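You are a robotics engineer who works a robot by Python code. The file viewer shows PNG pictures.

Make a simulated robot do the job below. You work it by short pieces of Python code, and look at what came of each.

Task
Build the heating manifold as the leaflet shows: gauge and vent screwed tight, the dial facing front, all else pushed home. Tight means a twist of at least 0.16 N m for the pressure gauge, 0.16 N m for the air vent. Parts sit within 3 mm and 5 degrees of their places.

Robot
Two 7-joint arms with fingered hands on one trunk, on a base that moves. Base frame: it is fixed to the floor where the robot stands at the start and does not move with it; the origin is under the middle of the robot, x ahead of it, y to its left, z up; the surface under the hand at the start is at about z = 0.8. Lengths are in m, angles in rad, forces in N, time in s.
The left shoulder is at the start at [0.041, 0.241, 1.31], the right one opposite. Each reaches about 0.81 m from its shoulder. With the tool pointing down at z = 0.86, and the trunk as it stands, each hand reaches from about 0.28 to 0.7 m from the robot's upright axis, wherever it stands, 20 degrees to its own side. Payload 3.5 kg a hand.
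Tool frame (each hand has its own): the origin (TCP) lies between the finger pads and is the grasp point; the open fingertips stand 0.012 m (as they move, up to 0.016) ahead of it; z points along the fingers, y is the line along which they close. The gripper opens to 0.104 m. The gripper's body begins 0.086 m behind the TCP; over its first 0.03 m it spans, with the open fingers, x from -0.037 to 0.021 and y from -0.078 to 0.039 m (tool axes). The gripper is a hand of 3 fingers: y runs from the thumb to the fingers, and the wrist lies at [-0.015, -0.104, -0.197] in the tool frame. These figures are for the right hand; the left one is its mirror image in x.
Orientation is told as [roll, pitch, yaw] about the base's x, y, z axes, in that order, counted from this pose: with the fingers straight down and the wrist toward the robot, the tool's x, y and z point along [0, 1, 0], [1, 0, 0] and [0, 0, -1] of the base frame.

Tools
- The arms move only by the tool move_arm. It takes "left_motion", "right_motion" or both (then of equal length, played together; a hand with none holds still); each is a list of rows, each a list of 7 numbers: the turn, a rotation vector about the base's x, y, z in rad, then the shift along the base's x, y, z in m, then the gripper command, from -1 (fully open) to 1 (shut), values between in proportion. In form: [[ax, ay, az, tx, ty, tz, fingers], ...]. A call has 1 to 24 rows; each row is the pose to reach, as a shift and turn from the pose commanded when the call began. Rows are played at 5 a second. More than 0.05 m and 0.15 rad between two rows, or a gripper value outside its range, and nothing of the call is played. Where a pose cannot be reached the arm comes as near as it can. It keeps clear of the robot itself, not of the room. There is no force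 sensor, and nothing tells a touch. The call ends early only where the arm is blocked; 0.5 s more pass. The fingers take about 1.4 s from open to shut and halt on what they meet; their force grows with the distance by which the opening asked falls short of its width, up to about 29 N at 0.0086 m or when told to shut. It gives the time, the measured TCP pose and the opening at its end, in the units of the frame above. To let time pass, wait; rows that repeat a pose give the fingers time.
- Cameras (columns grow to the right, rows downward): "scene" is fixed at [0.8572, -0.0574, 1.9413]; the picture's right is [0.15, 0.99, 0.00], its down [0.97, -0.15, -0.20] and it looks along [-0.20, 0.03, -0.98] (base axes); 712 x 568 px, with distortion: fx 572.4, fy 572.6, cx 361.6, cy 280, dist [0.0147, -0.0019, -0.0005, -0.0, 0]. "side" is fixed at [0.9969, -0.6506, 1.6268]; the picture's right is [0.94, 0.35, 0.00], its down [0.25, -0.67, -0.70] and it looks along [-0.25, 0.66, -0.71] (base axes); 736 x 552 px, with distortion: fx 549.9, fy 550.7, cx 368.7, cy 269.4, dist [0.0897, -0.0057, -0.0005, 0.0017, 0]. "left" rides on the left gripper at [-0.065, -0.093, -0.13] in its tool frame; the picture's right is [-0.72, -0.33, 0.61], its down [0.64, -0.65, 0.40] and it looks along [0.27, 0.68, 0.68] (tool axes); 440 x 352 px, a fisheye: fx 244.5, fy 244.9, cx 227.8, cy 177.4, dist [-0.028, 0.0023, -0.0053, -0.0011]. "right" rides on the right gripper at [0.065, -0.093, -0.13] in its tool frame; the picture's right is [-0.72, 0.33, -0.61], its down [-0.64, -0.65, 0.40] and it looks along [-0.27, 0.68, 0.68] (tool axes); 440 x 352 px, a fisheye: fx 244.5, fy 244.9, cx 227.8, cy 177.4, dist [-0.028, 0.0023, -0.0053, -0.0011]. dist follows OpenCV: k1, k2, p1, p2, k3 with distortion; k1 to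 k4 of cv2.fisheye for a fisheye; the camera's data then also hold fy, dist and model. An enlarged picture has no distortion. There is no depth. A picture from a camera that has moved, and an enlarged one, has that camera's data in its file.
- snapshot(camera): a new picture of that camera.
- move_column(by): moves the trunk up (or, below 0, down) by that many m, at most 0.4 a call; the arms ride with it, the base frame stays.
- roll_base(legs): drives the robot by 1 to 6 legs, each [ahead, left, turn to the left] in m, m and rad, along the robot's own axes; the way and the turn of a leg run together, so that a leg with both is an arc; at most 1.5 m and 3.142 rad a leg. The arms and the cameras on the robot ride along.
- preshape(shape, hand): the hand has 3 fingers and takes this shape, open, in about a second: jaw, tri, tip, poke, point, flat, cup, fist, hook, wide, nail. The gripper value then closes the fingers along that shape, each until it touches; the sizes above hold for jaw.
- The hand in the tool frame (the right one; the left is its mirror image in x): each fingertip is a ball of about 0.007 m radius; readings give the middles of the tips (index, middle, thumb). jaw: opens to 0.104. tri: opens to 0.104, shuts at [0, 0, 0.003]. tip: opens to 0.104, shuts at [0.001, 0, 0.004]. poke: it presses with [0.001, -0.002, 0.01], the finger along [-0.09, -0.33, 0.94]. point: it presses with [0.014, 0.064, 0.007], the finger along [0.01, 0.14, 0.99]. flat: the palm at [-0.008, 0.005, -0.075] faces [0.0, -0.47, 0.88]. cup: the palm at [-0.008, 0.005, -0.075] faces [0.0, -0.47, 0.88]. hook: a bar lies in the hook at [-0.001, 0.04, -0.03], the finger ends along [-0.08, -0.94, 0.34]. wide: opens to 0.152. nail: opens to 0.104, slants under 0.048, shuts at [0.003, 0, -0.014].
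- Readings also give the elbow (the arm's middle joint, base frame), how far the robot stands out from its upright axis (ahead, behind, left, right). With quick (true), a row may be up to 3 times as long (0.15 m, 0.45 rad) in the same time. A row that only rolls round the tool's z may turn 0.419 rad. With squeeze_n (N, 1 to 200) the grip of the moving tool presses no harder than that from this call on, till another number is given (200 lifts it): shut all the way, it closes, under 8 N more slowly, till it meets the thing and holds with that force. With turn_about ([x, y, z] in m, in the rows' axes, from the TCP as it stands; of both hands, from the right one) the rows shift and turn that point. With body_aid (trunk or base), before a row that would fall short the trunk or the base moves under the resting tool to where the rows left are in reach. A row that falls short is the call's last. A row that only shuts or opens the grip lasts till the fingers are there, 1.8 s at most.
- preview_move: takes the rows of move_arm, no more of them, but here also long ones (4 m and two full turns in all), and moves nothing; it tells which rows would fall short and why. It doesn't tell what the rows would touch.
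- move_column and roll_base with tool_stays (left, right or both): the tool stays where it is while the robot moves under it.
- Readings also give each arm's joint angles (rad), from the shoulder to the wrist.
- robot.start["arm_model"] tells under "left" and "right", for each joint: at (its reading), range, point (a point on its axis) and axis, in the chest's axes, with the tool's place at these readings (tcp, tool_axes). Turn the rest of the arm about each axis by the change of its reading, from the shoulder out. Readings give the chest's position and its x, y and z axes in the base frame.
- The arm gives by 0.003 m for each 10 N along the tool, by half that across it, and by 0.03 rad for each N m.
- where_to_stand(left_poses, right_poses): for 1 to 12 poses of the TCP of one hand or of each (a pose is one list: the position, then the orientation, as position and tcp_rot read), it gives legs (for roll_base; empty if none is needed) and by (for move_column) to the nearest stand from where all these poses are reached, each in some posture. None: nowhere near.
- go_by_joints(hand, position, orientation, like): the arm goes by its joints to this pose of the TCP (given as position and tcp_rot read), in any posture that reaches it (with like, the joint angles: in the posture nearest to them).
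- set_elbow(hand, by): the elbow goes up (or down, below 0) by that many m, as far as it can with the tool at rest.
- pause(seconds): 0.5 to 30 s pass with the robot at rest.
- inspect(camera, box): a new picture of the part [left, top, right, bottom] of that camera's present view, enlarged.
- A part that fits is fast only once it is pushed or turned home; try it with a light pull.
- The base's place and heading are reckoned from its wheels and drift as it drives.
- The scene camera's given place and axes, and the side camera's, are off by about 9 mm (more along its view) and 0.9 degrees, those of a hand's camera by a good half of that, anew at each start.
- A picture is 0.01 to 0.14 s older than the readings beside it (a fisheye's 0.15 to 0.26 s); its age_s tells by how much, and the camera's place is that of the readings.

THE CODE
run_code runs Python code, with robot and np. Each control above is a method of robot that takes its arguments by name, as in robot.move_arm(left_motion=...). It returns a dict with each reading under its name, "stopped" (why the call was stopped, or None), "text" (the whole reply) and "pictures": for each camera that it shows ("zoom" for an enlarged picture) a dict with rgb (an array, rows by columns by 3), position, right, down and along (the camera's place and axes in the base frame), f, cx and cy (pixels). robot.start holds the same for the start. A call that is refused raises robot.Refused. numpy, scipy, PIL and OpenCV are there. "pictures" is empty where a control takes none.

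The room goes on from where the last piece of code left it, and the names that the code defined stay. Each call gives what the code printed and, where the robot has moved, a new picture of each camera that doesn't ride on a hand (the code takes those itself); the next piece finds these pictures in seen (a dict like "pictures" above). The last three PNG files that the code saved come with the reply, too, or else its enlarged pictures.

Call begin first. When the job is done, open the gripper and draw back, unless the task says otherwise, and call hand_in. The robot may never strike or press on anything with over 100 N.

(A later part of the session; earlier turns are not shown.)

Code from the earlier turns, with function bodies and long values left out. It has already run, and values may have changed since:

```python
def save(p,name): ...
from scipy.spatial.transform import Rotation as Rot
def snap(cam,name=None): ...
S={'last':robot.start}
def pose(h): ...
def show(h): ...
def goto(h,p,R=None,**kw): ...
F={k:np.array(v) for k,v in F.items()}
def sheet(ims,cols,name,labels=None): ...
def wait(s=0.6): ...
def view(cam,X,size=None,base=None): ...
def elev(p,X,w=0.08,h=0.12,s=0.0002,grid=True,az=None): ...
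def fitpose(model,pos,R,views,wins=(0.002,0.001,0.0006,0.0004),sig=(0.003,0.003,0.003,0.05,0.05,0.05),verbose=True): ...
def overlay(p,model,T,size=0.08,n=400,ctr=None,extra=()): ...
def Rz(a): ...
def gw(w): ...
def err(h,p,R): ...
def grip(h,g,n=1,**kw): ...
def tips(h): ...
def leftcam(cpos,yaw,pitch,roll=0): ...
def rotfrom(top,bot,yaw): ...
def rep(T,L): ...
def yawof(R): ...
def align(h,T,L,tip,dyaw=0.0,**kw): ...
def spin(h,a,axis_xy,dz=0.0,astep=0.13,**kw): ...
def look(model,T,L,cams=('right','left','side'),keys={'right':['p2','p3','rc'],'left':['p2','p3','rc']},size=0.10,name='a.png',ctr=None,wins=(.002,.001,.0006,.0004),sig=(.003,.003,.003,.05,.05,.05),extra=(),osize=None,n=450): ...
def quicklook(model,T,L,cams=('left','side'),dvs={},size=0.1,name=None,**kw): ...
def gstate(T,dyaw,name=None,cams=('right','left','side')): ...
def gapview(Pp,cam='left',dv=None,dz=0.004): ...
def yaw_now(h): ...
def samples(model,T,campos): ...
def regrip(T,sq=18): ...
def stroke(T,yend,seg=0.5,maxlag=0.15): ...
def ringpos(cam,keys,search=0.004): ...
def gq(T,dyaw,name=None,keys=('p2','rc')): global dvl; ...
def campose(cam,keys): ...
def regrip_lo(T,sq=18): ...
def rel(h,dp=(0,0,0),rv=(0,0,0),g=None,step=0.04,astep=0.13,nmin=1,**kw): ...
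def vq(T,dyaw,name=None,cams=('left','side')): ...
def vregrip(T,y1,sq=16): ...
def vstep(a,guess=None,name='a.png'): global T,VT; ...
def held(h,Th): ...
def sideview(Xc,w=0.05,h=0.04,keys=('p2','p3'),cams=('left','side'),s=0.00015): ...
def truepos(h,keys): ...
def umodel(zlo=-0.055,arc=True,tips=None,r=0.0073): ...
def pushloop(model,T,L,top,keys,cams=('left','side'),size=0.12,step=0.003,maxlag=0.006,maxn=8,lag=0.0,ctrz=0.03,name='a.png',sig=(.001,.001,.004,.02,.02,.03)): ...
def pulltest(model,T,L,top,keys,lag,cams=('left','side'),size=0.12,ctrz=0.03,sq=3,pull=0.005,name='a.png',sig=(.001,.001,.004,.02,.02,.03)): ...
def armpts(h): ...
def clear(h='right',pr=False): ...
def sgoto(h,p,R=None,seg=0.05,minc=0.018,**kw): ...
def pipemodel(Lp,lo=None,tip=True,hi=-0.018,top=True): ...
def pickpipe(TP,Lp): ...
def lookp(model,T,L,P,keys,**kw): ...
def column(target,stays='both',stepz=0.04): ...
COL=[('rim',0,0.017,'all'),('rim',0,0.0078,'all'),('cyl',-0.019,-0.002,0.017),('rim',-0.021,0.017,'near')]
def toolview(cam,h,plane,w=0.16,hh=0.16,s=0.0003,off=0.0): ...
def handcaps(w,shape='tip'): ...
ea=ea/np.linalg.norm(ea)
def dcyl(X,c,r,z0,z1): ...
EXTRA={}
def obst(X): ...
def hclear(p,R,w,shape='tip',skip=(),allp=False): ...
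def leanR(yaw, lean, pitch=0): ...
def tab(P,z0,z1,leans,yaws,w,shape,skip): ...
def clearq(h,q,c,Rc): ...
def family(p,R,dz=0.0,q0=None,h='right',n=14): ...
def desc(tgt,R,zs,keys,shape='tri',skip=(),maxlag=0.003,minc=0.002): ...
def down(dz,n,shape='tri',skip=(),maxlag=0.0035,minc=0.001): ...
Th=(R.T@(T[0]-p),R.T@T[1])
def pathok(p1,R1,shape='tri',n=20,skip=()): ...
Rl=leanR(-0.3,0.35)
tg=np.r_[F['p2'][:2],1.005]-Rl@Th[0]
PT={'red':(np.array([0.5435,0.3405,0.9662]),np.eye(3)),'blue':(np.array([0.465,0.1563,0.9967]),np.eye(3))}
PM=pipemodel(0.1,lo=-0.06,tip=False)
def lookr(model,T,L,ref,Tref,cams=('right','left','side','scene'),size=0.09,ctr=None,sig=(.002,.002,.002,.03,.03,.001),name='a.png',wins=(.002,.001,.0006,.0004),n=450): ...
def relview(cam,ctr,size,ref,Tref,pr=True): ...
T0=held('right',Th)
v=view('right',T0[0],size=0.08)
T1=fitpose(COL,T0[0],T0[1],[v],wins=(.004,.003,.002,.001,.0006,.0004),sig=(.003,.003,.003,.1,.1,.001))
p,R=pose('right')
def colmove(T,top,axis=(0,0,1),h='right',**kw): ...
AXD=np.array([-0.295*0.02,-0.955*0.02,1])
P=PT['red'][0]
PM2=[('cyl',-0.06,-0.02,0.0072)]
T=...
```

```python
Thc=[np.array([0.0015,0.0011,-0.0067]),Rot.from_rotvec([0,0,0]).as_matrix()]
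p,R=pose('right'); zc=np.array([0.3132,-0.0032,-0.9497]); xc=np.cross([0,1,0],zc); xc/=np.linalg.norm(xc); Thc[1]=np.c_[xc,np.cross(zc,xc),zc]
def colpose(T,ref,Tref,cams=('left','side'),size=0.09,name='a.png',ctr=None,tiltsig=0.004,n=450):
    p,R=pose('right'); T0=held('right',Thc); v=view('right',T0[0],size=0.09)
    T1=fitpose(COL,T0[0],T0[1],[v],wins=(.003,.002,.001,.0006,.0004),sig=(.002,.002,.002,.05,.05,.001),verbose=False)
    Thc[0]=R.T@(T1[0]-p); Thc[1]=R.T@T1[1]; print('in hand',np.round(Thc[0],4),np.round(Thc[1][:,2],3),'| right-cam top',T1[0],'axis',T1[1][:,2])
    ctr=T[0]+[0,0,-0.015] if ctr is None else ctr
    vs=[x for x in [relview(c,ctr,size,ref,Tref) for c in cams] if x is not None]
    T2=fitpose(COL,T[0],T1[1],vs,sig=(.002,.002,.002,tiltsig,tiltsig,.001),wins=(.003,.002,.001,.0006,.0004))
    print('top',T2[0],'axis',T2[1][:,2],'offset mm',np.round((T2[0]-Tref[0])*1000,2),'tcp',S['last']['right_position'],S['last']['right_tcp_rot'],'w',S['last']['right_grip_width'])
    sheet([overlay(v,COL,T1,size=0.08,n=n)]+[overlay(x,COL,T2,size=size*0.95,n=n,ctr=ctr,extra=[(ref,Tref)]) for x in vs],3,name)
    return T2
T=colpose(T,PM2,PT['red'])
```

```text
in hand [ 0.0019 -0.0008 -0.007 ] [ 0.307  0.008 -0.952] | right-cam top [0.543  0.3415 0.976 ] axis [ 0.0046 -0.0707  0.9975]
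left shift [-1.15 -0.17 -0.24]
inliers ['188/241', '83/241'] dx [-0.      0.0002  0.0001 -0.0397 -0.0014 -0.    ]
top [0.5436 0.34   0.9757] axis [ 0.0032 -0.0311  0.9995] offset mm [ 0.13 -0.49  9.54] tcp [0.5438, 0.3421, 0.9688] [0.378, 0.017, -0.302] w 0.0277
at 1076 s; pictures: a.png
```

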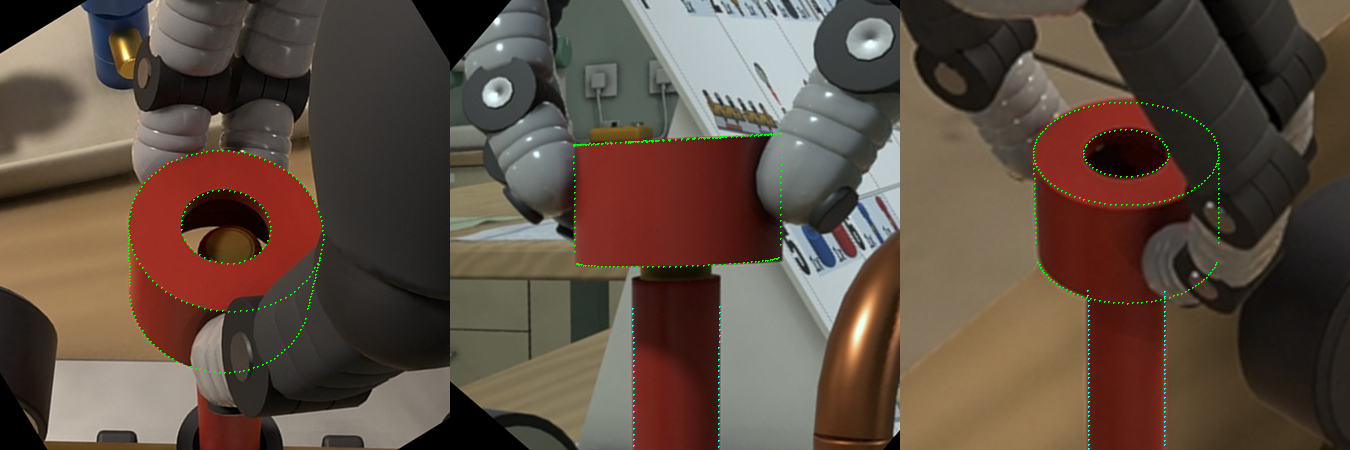

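```python
COLN=[('rim',0,0.017,'near'),('cyl',-0.019,-0.002,0.017),('rim',-0.021,0.017,'near')]
def colpose(T,ref,Tref,cams=('left','side'),size=0.09,name='a.png',ctr=None,tiltsig=0.004,n=450):
    p,R=pose('right'); T0=held('right',Thc); v=view('right',T0[0],size=0.09)
    T1=fitpose(COL,T0[0],T0[1],[v],wins=(.003,.002,.001,.0006,.0004),sig=(.002,.002,.002,.05,.05,.001),verbose=False)
    Thc[0]=R.T@(T1[0]-p); Thc[1]=R.T@T1[1]; print('in hand',np.round(Thc[0],4),np.round(Thc[1][:,2],3),'| right-cam top',T1[0],'axis',T1[1][:,2])
    ctr=T[0]+[0,0,-0.015] if ctr is None else ctr
    vs=[x for x in [relview(c,ctr,size,ref,Tref,pr=False) for c in cams] if x is not None]
    md={i:(COL if (x['position']-T[0])[2]/np.linalg.norm(x['position']-T[0])>0.15 else COLN) for i,x in enumerate(vs)}
    T2=fitpose(md,T[0],T1[1],vs,sig=(.002,.002,.002,tiltsig,tiltsig,.001),wins=(.003,.002,.001,.0006,.0004))
    print('top',T2[0],'axis',T2[1][:,2],'offset mm',np.round((T2[0]-Tref[0])*1000,2),'tcp',S['last']['right_position'],S['last']['right_tcp_rot'],'w',S['last']['right_grip_width'])
    sheet([overlay(v,COL,T1,size=0.08,n=n)]+[overlay(x,md[i],T2,size=size*0.95,n=n,ctr=ctr,extra=[(ref,Tref)]) for i,x in enumerate(vs)],3,name)
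    return T2
T=colpose(T,PM2,PT['red'],name='c.png')
AXD=np.array([-0.295*0.025,-0.955*0.025,1])
T=colmove(T,P+[0,0,0.006],AXD)
T=colpose(T,PM2,PT['red'],name='b.png')
if np.linalg.norm((T[0]-P)[:2])<0.0012:
    T=colmove(T,P+[0,0,-0.007],AXD,step=0.003)
    T=colpose(T,[('cyl',-0.07,-0.035,0.0072)],PT['red'])
```

```text
in hand [ 0.0019 -0.0007 -0.007 ] [ 0.306  0.008 -0.952] | right-cam top [0.543  0.3415 0.9761] axis [ 0.004  -0.0712  0.9975]
inliers ['118/140', '143/241'] dx [-0.0003  0.0008 -0.0006  0.0047  0.0023  0.    ]
top [0.5433 0.3409 0.9751] axis [ 0.0062 -0.0759  0.9971] offset mm [-0.21  0.35  8.92] tcp [0.5438, 0.3421, 0.9688] [0.378, 0.017, -0.302] w 0.0277
in hand [ 0.0025 -0.0005 -0.007 ] [ 0.275 -0.    -0.961] | right-cam top [0.543  0.3404 0.9747] axis [-0.029  -0.0465  0.9985]
inliers ['108/140', '147/241'] dx [-0.0005 -0.0003  0.001   0.0026  0.0032  0.    ]
top [0.543  0.3402 0.9732] axis [-0.0257 -0.0491  0.9985] offset mm [-0.53 -0.35  7.02] tcp [0.5435, 0.3402, 0.9672] [0.332, -0.014, -0.298] w 0.0283
in hand [ 0.003   0.0005 -0.0061] [ 0.273 -0.004 -0.962] | right-cam top [0.5428 0.3415 0.9598] axis [-0.0107 -0.0245  0.9997]
inliers ['110/140', '143/241'] dx [-0.0004  0.0001 -0.0008  0.0031  0.0041  0.    ]
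top [0.5431 0.3406 0.9584] axis [-0.0066 -0.0276  0.9996] offset mm [-0.44  0.15 -7.77] tcp [0.542, 0.3407, 0.9531] [0.303, 0.001, -0.299] w 0.0283
at 1078 s; pictures: scene, side, c.png, b.png, a.png
```

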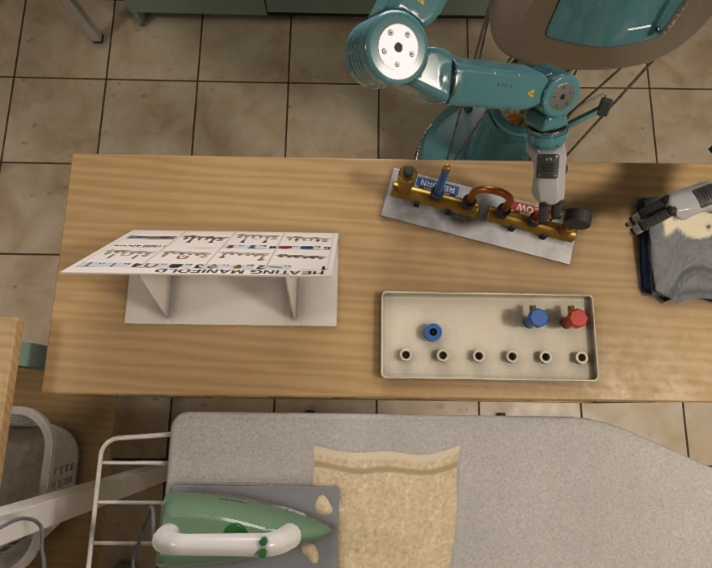

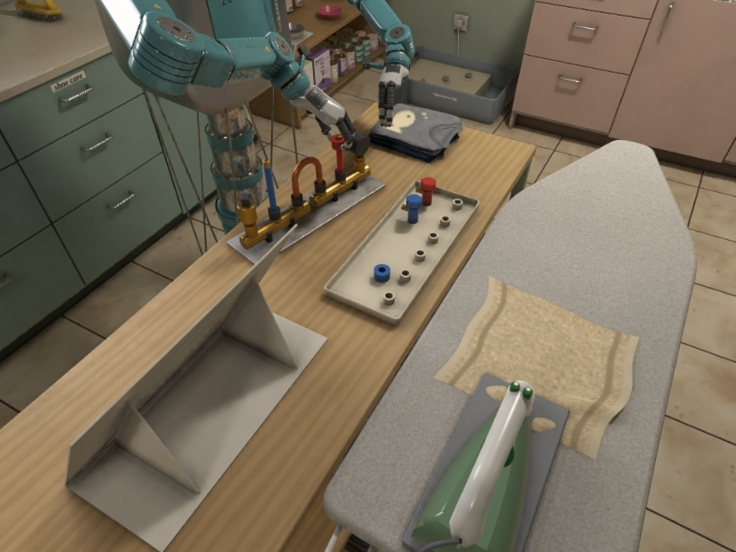

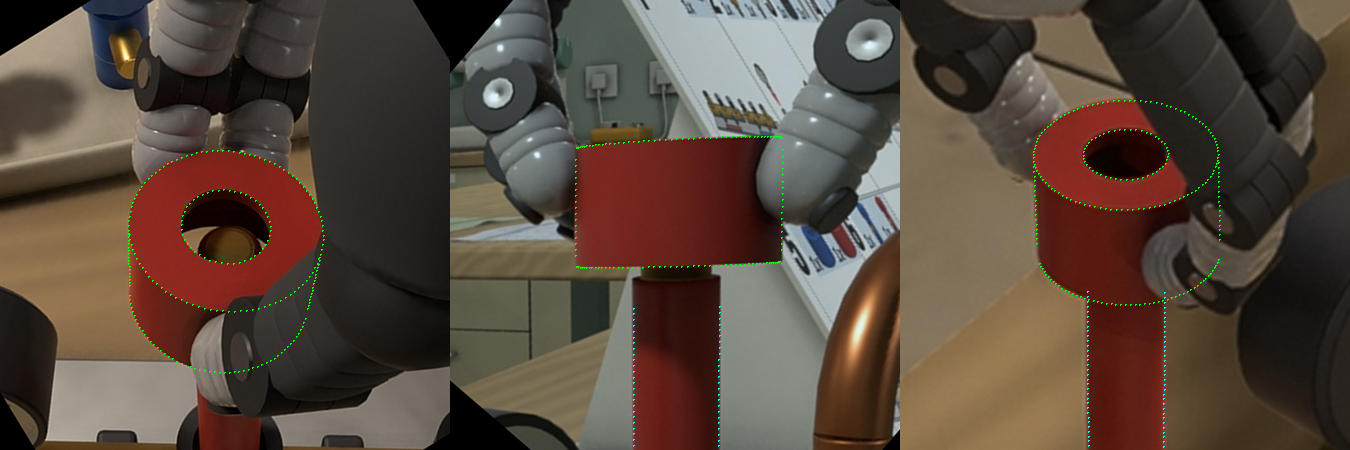

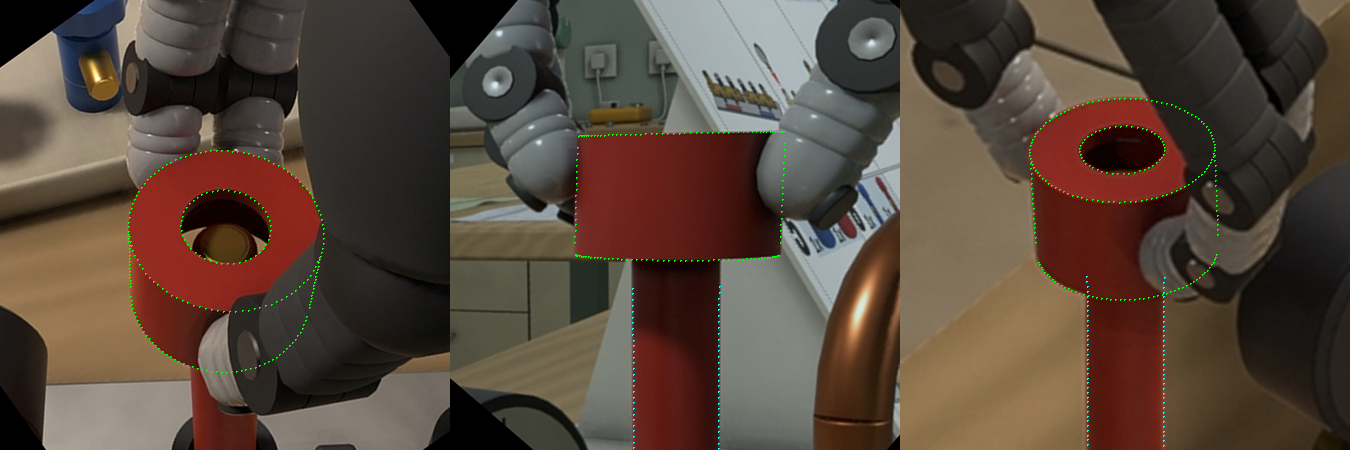

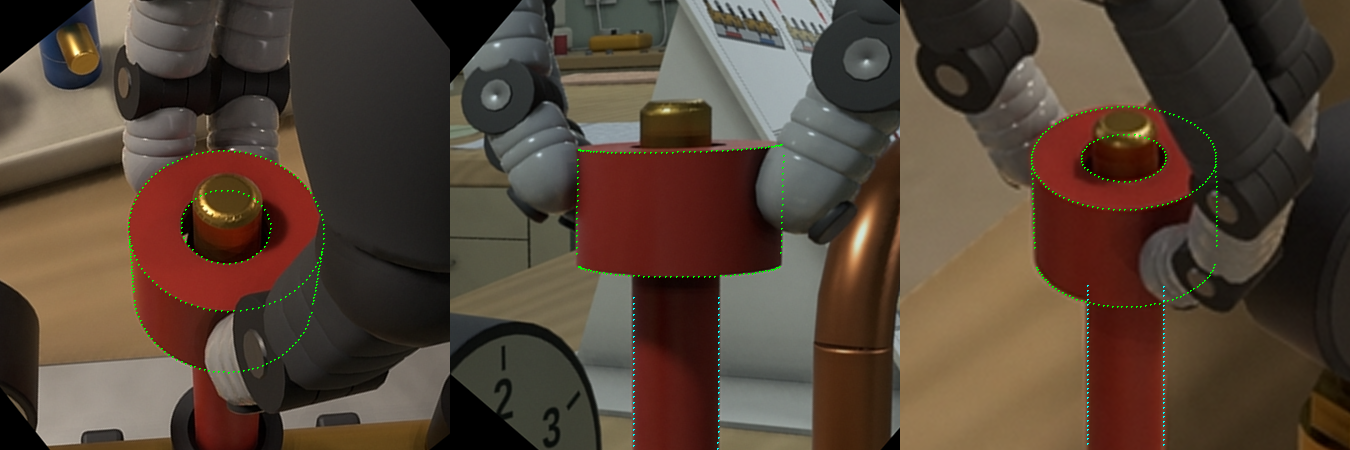

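```python
PM3=[('cyl',-0.085,-0.05,0.0072),('cyl',-0.008,-0.003,0.0056),('rim',0,0.004,'all')]
T=colmove(T,P+[0,0,-0.0115],T[1][:,2],step=0.002); T=colpose(T,PM3,PT['red'],size=0.11,name='b.png')
T=colmove(T,P+[0,0,-0.0155],T[1][:,2],step=0.002); T=colpose(T,PM3,PT['red'],size=0.11,name='b.png')
if T[0][2]<P[2]-0.0143:
    T=colmove(T,P+[0,0,-0.021],T[1][:,2],step=0.002); T=colpose(T,PM3,PT['red'],size=0.11)
```

```text
in hand [ 0.0031 -0.0012 -0.0052] [ 0.27  -0.004 -0.963] | right-cam top [0.5435 0.3414 0.9556] axis [-0.0111 -0.0271  0.9996]
inliers ['102/140', '129/241'] dx [0.0001 0.     0.0001 0.0016 0.0046 0.    ]
top [0.5436 0.3405 0.9548] axis [-0.0066 -0.0287  0.9996] offset mm [  0.1    0.01 -11.4 ] tcp [0.5442, 0.3397, 0.9497] [0.303, 0.001, -0.299] w 0.0283
in hand [ 0.0009 -0.0001 -0.0059] [ 0.272 -0.004 -0.962] | right-cam top [0.5435 0.3399 0.9513] axis [-0.011  -0.0257  0.9996]
inliers ['114/140', '103/241'] dx [ 0.0002 -0.0002 -0.0001  0.0016  0.0036  0.    ]
top [0.5437 0.3403 0.9506] axis [-0.0073 -0.0273  0.9996] offset mm [  0.22  -0.17 -15.59] tcp [0.5439, 0.3407, 0.9454] [0.303, 0.001, -0.299] w 0.0283
in hand [ 0.002   0.0007 -0.0061] [ 0.266  0.001 -0.964] | right-cam top [0.5451 0.3417 0.9462] axis [-0.0082 -0.0331  0.9994]
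inliers ['111/140', '111/241'] dx [ 0.0007 -0.0001  0.0002  0.0037  0.0016  0.    ]
top [0.5442 0.3404 0.9454] axis [-0.0066 -0.0368  0.9993] offset mm [  0.66  -0.11 -20.83] tcp [0.5444, 0.3418, 0.9398] [0.303, 0.001, -0.299] w 0.0283
at 1082 s; pictures: scene, side, b.png, a.png
```

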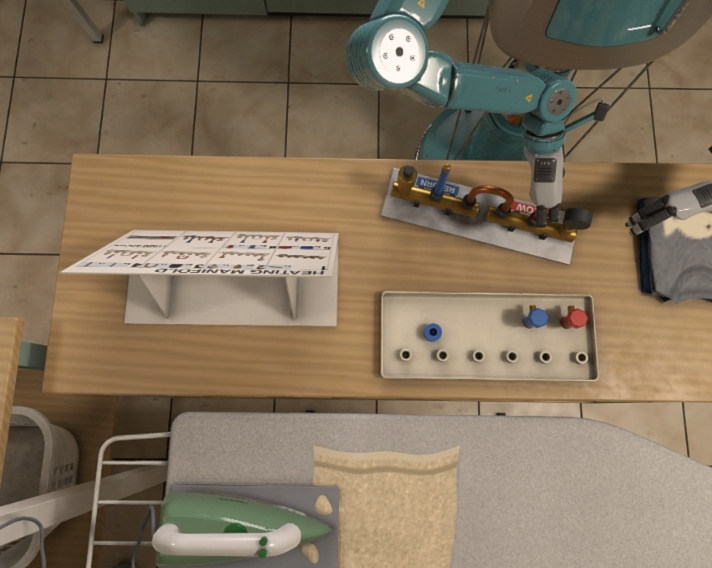

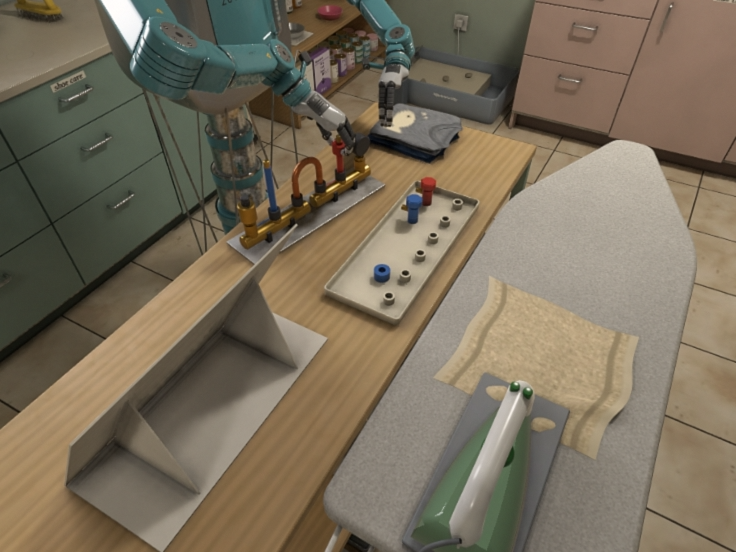

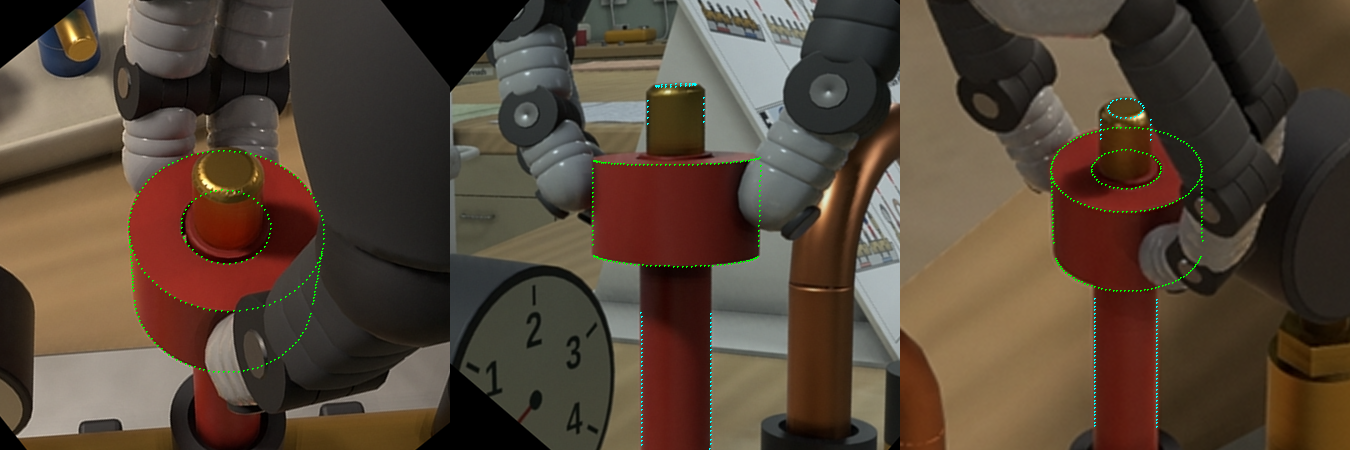

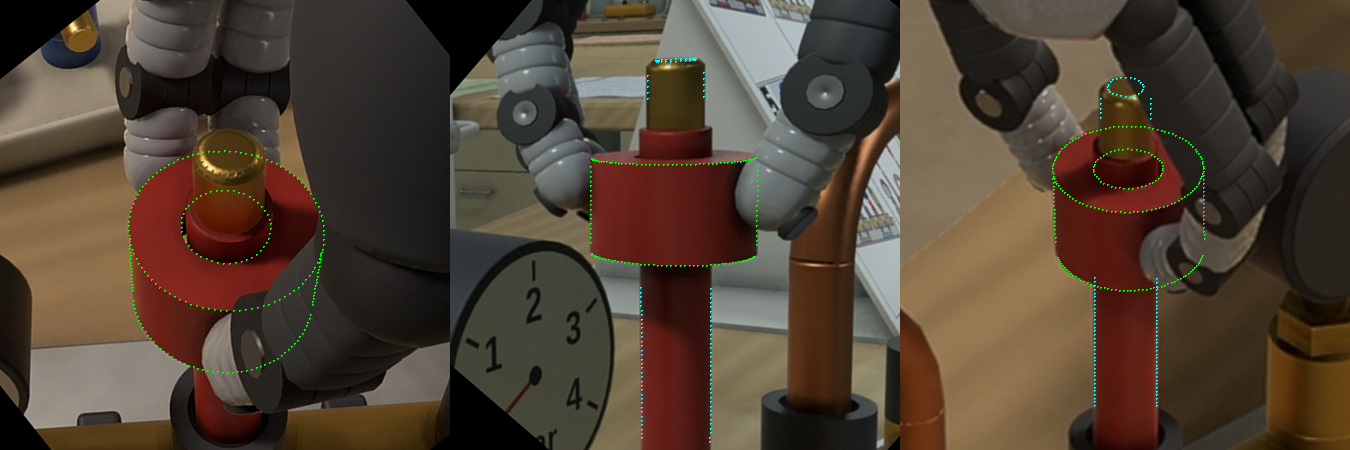

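```python
PM4=[('cyl',-0.035,-0.02,0.0072),('cyl',-0.012,-0.003,0.0056),('rim',0,0.004,'all')]
for z in [0.93,0.914,0.899]:
    T=colmove(T,np.r_[P[:2],z],T[1][:,2],step=0.003)
    p,R=pose('right'); print(hclear(p,R,0.028,'tri',allp=True),clear('right'))
    T=colpose(T,PM4,PT['red'],size=0.14,ctr=np.r_[P[:2],0.92])
snap('right','right.png'); save(view('left',np.r_[P[:2],0.94],size=0.2),'b.png')
```

```text
[(0.0069, 'mid0', 'red'), (0.0224, 'index0', 'gauge'), (0.0502, 'mid0', 'U'), (0.0605, 'mid0', 'body')] 0.0371702165386065
in hand [ 0.0024 -0.0002 -0.0058] [ 0.256  0.001 -0.967] | right-cam top [0.5424 0.3414 0.9313] axis [-0.011  -0.0433  0.999 ]
inliers ['141/241', '106/241'] dx [-0.0001  0.      0.0005  0.003   0.0039  0.    ]
top [0.5434 0.3405 0.9305] axis [-0.0072 -0.0463  0.9989] offset mm [ -0.12   0.04 -35.71] tcp [0.5424, 0.3408, 0.925] [0.303, 0.001, -0.299] w 0.0283
[(0.0073, 'thumb0', 'red'), (0.021, 'index0', 'gauge'), (0.0454, 'mid0', 'body'), (0.0459, 'palm0', 'U')] 0.02218869168219928
in hand [ 0.0013 -0.001  -0.0057] [ 0.236 -0.004 -0.972] | right-cam top [0.5426 0.3414 0.9147] axis [-0.0222 -0.0613  0.9979]
inliers ['125/241', '113/241'] dx [-0.0001 -0.0001 -0.0001  0.0051  0.0013  0.    ]
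top [0.5434 0.3404 0.9139] axis [-0.0209 -0.0664  0.9976] offset mm [ -0.08  -0.1  -52.33] tcp [0.5437, 0.3415, 0.9089] [0.303, 0.001, -0.299] w 0.028
[(0.0066, 'palm0', 'red'), (0.0257, 'index0', 'gauge'), (0.0298, 'mid0', 'body'), (0.0322, 'palm0', 'U')] 0.006887946313535315
in hand [ 0.0018 -0.0007 -0.008 ] [ 0.215  0.005 -0.977] | right-cam top [0.5426 0.3406 0.9003] axis [-0.02   -0.0837  0.9963]
inliers ['120/241', '108/241'] dx [ 0.0006 -0.0014  0.0011  0.0004 -0.001  -0.    ]
top [0.5441 0.3391 0.9001] axis [-0.021  -0.0841  0.9963] offset mm [  0.63  -1.35 -66.14] tcp [0.5435, 0.341, 0.8921] [0.303, 0.001, -0.299] w 0.0275
at 1088 s; pictures: scene, side, a.png, right.png, b.png
```

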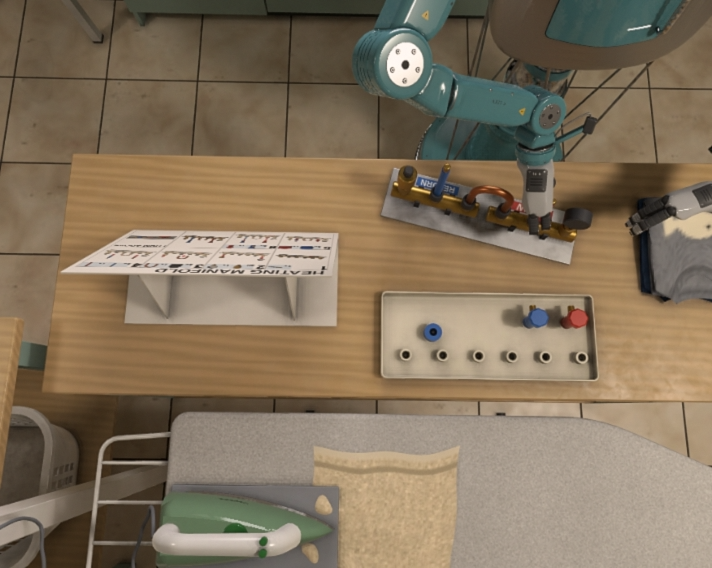

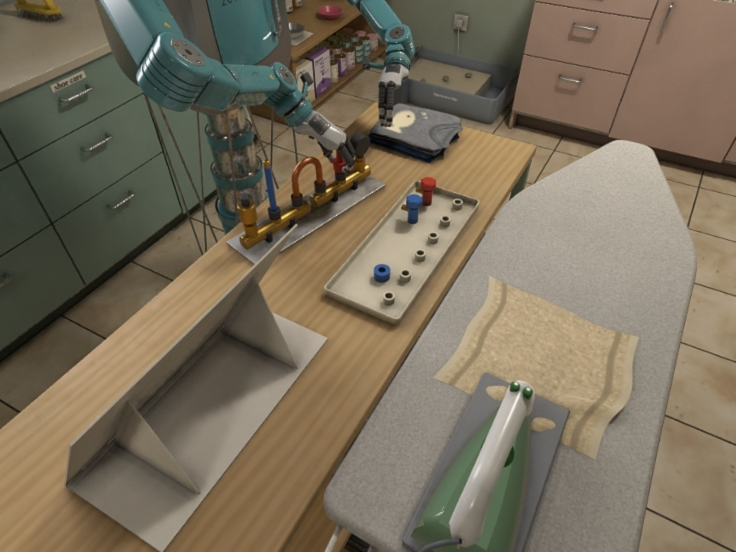

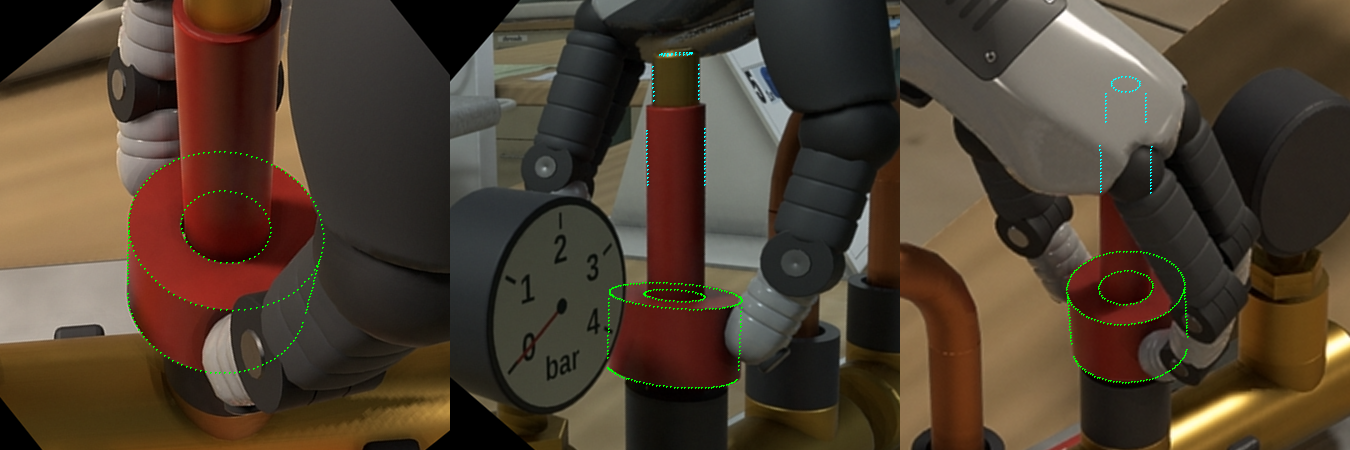

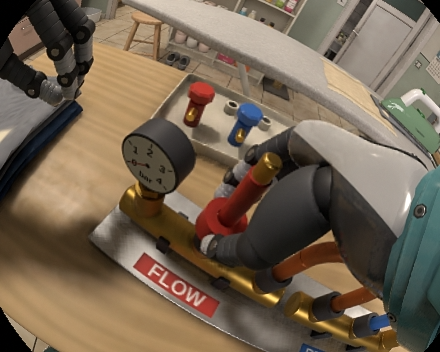

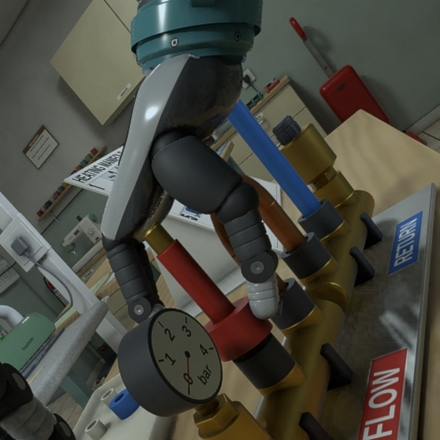

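```python
rel('right',[0,0,-0.003],step=0.0015); wait(0.5)
grip('right',gw(0.037),3); wait(0.8); tips('right')
def colfix(P,z,ref,Tref,cams=('left','side','right'),name='a.png',size=0.14,zc=0.91,osize=0.07,T0=None):
    ctr=np.r_[P[:2],zc]; vs=[relview(c,ctr,size,ref if c=='left' else None,Tref,pr=False) for c in cams]
    best=None
    T0=(np.r_[P[:2],z],np.eye(3)) if T0 is None else T0
    T2=fitpose(COL,T0[0],T0[1],[v for v,c in zip(vs,cams) if c!='right'],sig=(.0005,.0005,.004,.03,.03,.001),wins=(.004,.003,.002,.001,.0006,.0004))
    print('top',T2[0],'axis',T2[1][:,2],'tcp',S['last']['right_position'],'w',S['last']['right_grip_width'])
    sheet([overlay(x,COL,T2,size=osize,n=450,ctr=np.r_[P[:2],0.875]) for x in vs],3,name); return T2
T=colfix(P,0.885,PM4,PT['red'])
```

```text
tips [[0.0082, 0.0249, 0.0042], [-0.0087, 0.0253, 0.0035], [0.0006, -0.0257, 0.0033]] w 0.0356
inliers ['36/241', '38/241'] dx [-0.0008  0.0016 -0.0012  0.1224 -0.015  -0.    ]
top [0.5427 0.3421 0.8838] axis [-0.015  -0.122   0.9924] tcp [0.5443, 0.3398, 0.891] w 0.0356
at 1092 s; pictures: scene, side, a.png
```

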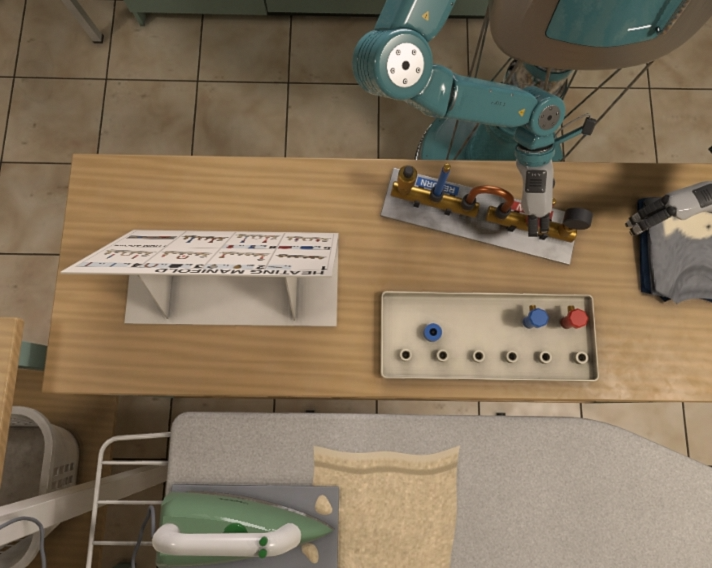

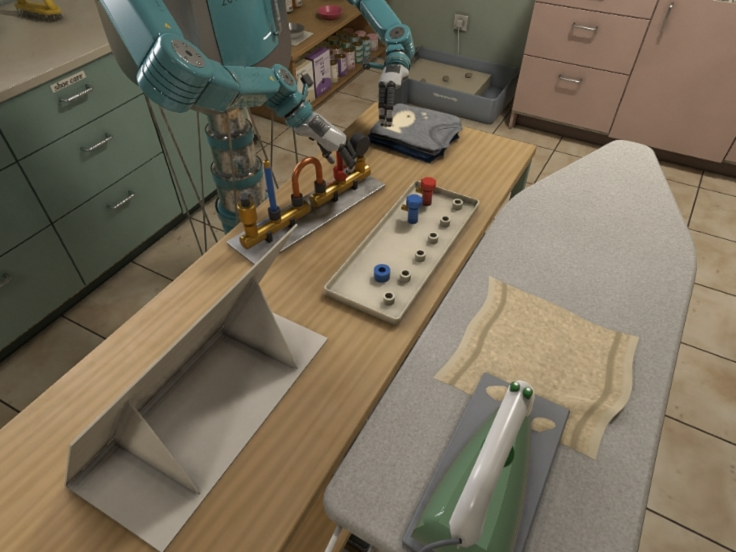

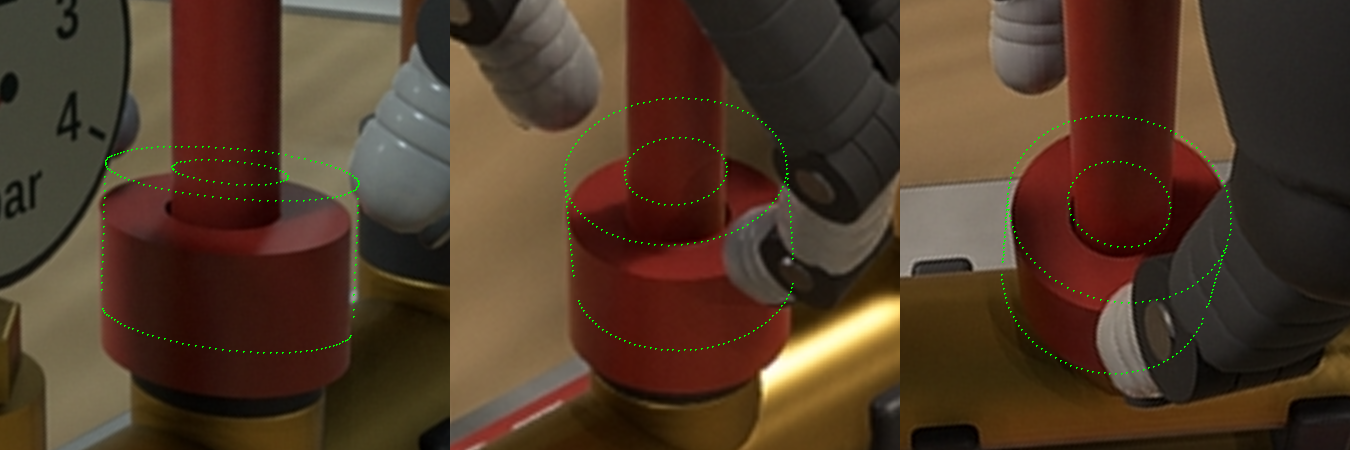

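```python
T=colfix(P,0.878,PM4,PT['red'])
v=relview('left',np.r_[P[:2],0.87],0.08,None,None); v2=view('side',np.r_[P[:2],0.87],size=0.08); v3=view('side',np.r_[F['p5'][:2],0.87],size=0.08)
sheet([elev(v,np.r_[P[:2],0.865],w=0.05,h=0.05,s=0.00011),elev(v2,np.r_[P[:2],0.865],w=0.05,h=0.05,s=0.00011),elev(v3,np.r_[F['p5'][:2],0.865],w=0.05,h=0.05,s=0.00011)],3,'b.png')
import os; print(os.listdir('.'))
```

```text
inliers ['187/241', '118/241'] dx [ 0.0004  0.     -0.0009 -0.0016 -0.0018  0.    ]
top [0.5439 0.3405 0.8771] axis [-0.0018  0.0016  1.    ] tcp [0.5443, 0.3398, 0.891] w 0.0356
['now.json', '.link', 'cal.pkl', '.new', 'a.png', '.mark', 'c.png', 'scene.png', '.shown', 'printed.txt', 'left.png', 'pics', 'side.png', 'b.png', 'right.png']
at 1092 s; pictures: a.png, b.png
```

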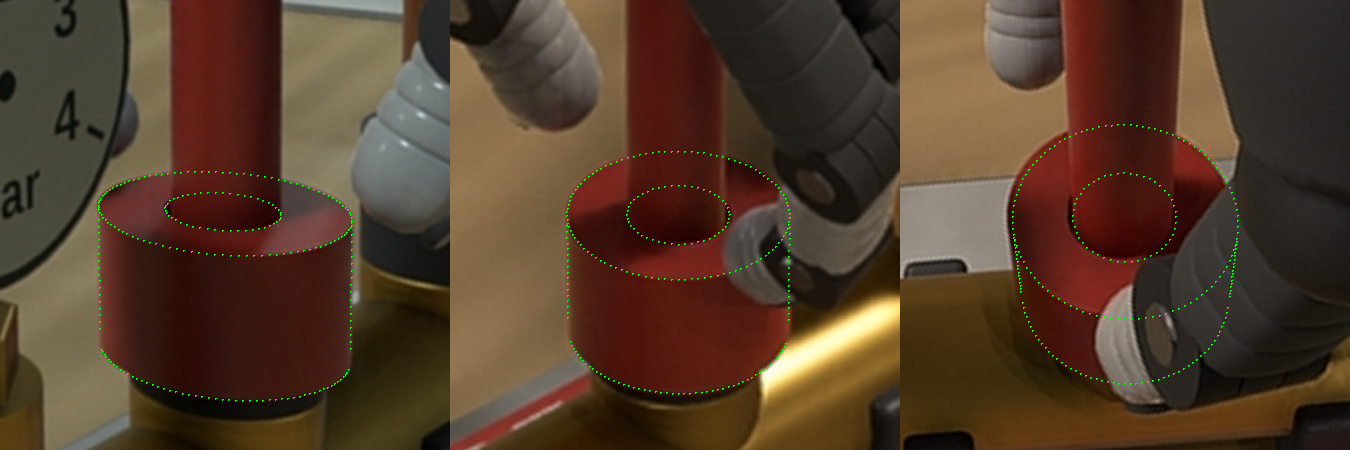

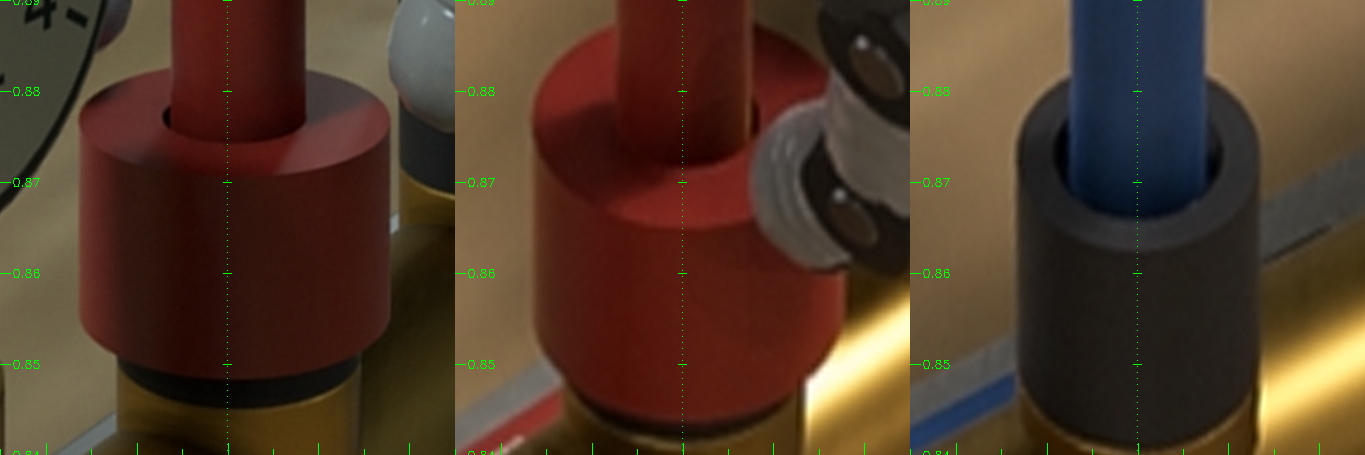

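```python
Rl=leanR(-0.3,0.37); tg=np.r_[P[:2],0.8700]-Rl[:,2]*0.004
for z in [0.891,0.882,tg[2],tg[2]-0.004]: print(z,hclear(np.r_[tg[:2],z],Rl,0.036,'tri',allp=True))
p,R=pose('right'); goto('right',np.r_[tg[:2],p[2]],Rl,step=0.003,astep=0.03); wait(0.5); show('right')
p0,_=pose('right'); n=4; dz=p0[2]-tg[2]
for i in range(n):
    rel('right',[0,0,-dz/n],step=0.003); p,R=pose('right'); e=p-(p0+[0,0,-dz*(i+1)/n]); print(np.round(p,4),np.round(e*1000,1),hclear(p,R,0.036,'tri'))
    if np.linalg.norm(e)>0.003: break
wait(0.5)
T=colfix(P,0.877,PM4,PT['red'])
snap('right','right.png'); save(view('side',np.r_[P[:2],0.92]-0.04*ea,size=0.2),'b.png')
```

```text
0.891 [(0.0106, 'palm0', 'red'), (0.0243, 'palm0', 'U'), (0.0284, 'index0', 'gauge'), (0.0304, 'mid0', 'body')]
0.882 [(0.0074, 'palm0', 'red'), (0.0171, 'palm0', 'U'), (0.0229, 'mid0', 'body'), (0.0321, 'index0', 'gauge')]
0.8737293093824241 [(0.0062, 'palm0', 'red'), (0.0108, 'palm0', 'U'), (0.0165, 'mid0', 'body'), (0.0358, 'index0', 'gauge')]
0.8697293093824241 [(0.0062, 'palm0', 'red'), (0.0079, 'palm0', 'U'), (0.0138, 'mid0', 'body'), (0.0375, 'index1', 'gauge')]
right t 1093.3 pos [0.54, 0.3405, 0.89] rot [0.366, 0.002, -0.301] w 0.0356 j [1.253, 0.593, -2.044, 2.026, 0.127, -1.117, 2.279] stop None
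[0.5427 0.3418 0.886 ] [2.7 1.3 0.1] (0.0056, 'palm0', 'red')
[0.5414 0.3404 0.883 ] [ 1.4 -0.1  1.1] (0.006, 'palm0', 'red')
[0.5432 0.3404 0.8773] [ 3.2 -0.1 -0.5] (0.0049, 'palm0', 'red')
inliers ['189/241', '91/241'] dx [ 0.0004  0.      0.     -0.003   0.002   0.    ]
top [0.5439 0.3405 0.877 ] axis [0.002 0.003 1.   ] tcp [0.543, 0.3405, 0.8773] w 0.0356
at 1096 s; pictures: scene, side, a.png, right.png, b.png
```

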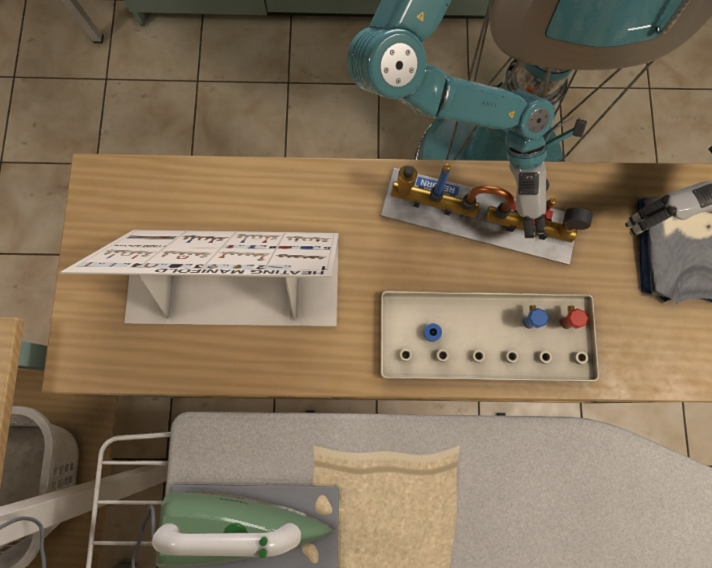

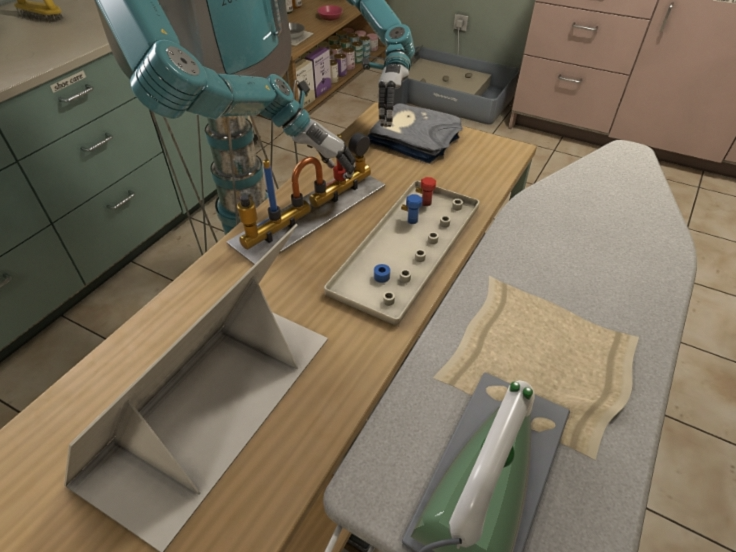

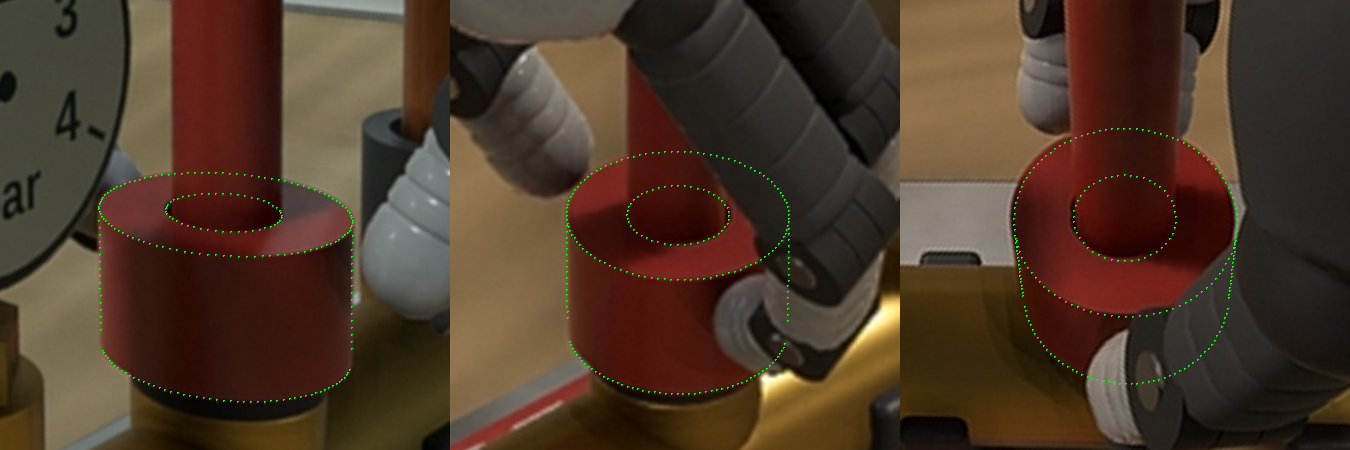

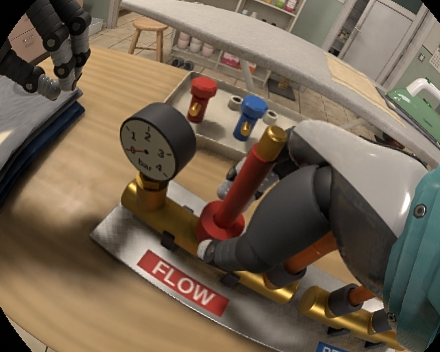

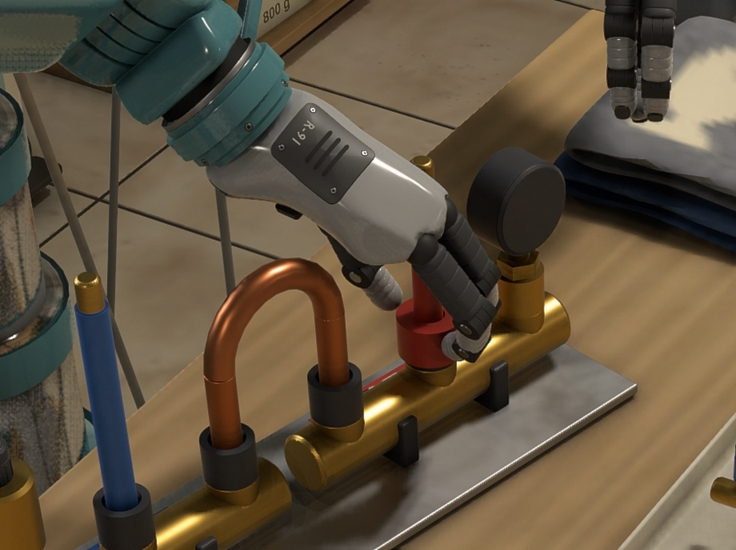

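```python
rel('right',np.r_[Rl[:2,1]*0.001,-0.0035],step=0.002); wait(0.5)
grip('right',1.0,2,squeeze_n=5); grip('right',1.0,2,squeeze_n=14); wait(0.5); tips('right')
T=colfix(P,0.877,PM4,PT['red'],name='b.png')
for i in range(3):
    rel('right',[0,0,-0.002],step=0.001); wait(0.6); tips('right')
    T=colfix(P,T[0][2],PM4,PT['red'])
```

```text
tips [[0.0086, 0.0199, 0.0036], [-0.0093, 0.0205, 0.0036], [0.0, -0.0221, 0.0027]] w 0.026
inliers ['150/241', '86/241'] dx [ 0.0005 -0.0007  0.0005 -0.0005  0.025  -0.    ]
top [0.544  0.3398 0.8775] axis [0.025  0.0005 0.9997] tcp [0.5432, 0.34, 0.8744] w 0.026
tips [[0.0086, 0.0199, 0.0036], [-0.0093, 0.0205, 0.0036], [0.0, -0.0221, 0.0027]] w 0.0261
inliers ['150/241', '89/241'] dx [ 0.0004 -0.0007 -0.     -0.0009  0.0287 -0.    ]
top [0.5439 0.3398 0.8775] axis [0.0287 0.0009 0.9996] tcp [0.543, 0.3404, 0.8738] w 0.0261
tips [[0.0086, 0.0199, 0.0036], [-0.0093, 0.0205, 0.0036], [0.0, -0.0221, 0.0027]] w 0.026
inliers ['155/241', '84/241'] dx [ 0.0005 -0.0009  0.0001 -0.003   0.0254 -0.    ]
top [0.544  0.3396 0.8776] axis [0.0254 0.003  0.9997] tcp [0.5431, 0.3403, 0.8734] w 0.026
tips [[0.0086, 0.0199, 0.0036], [-0.0078, 0.019, 0.0033], [0.0, -0.0221, 0.0027]] w 0.026
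inliers ['150/241', '85/241'] dx [ 0.0003 -0.0007 -0.0002 -0.0057  0.019   0.    ]
top [0.5438 0.3398 0.8775] axis [0.019  0.0057 0.9998] tcp [0.5442, 0.3396, 0.8729] w 0.026
at 1103 s; pictures: scene, side, b.png, a.png
```

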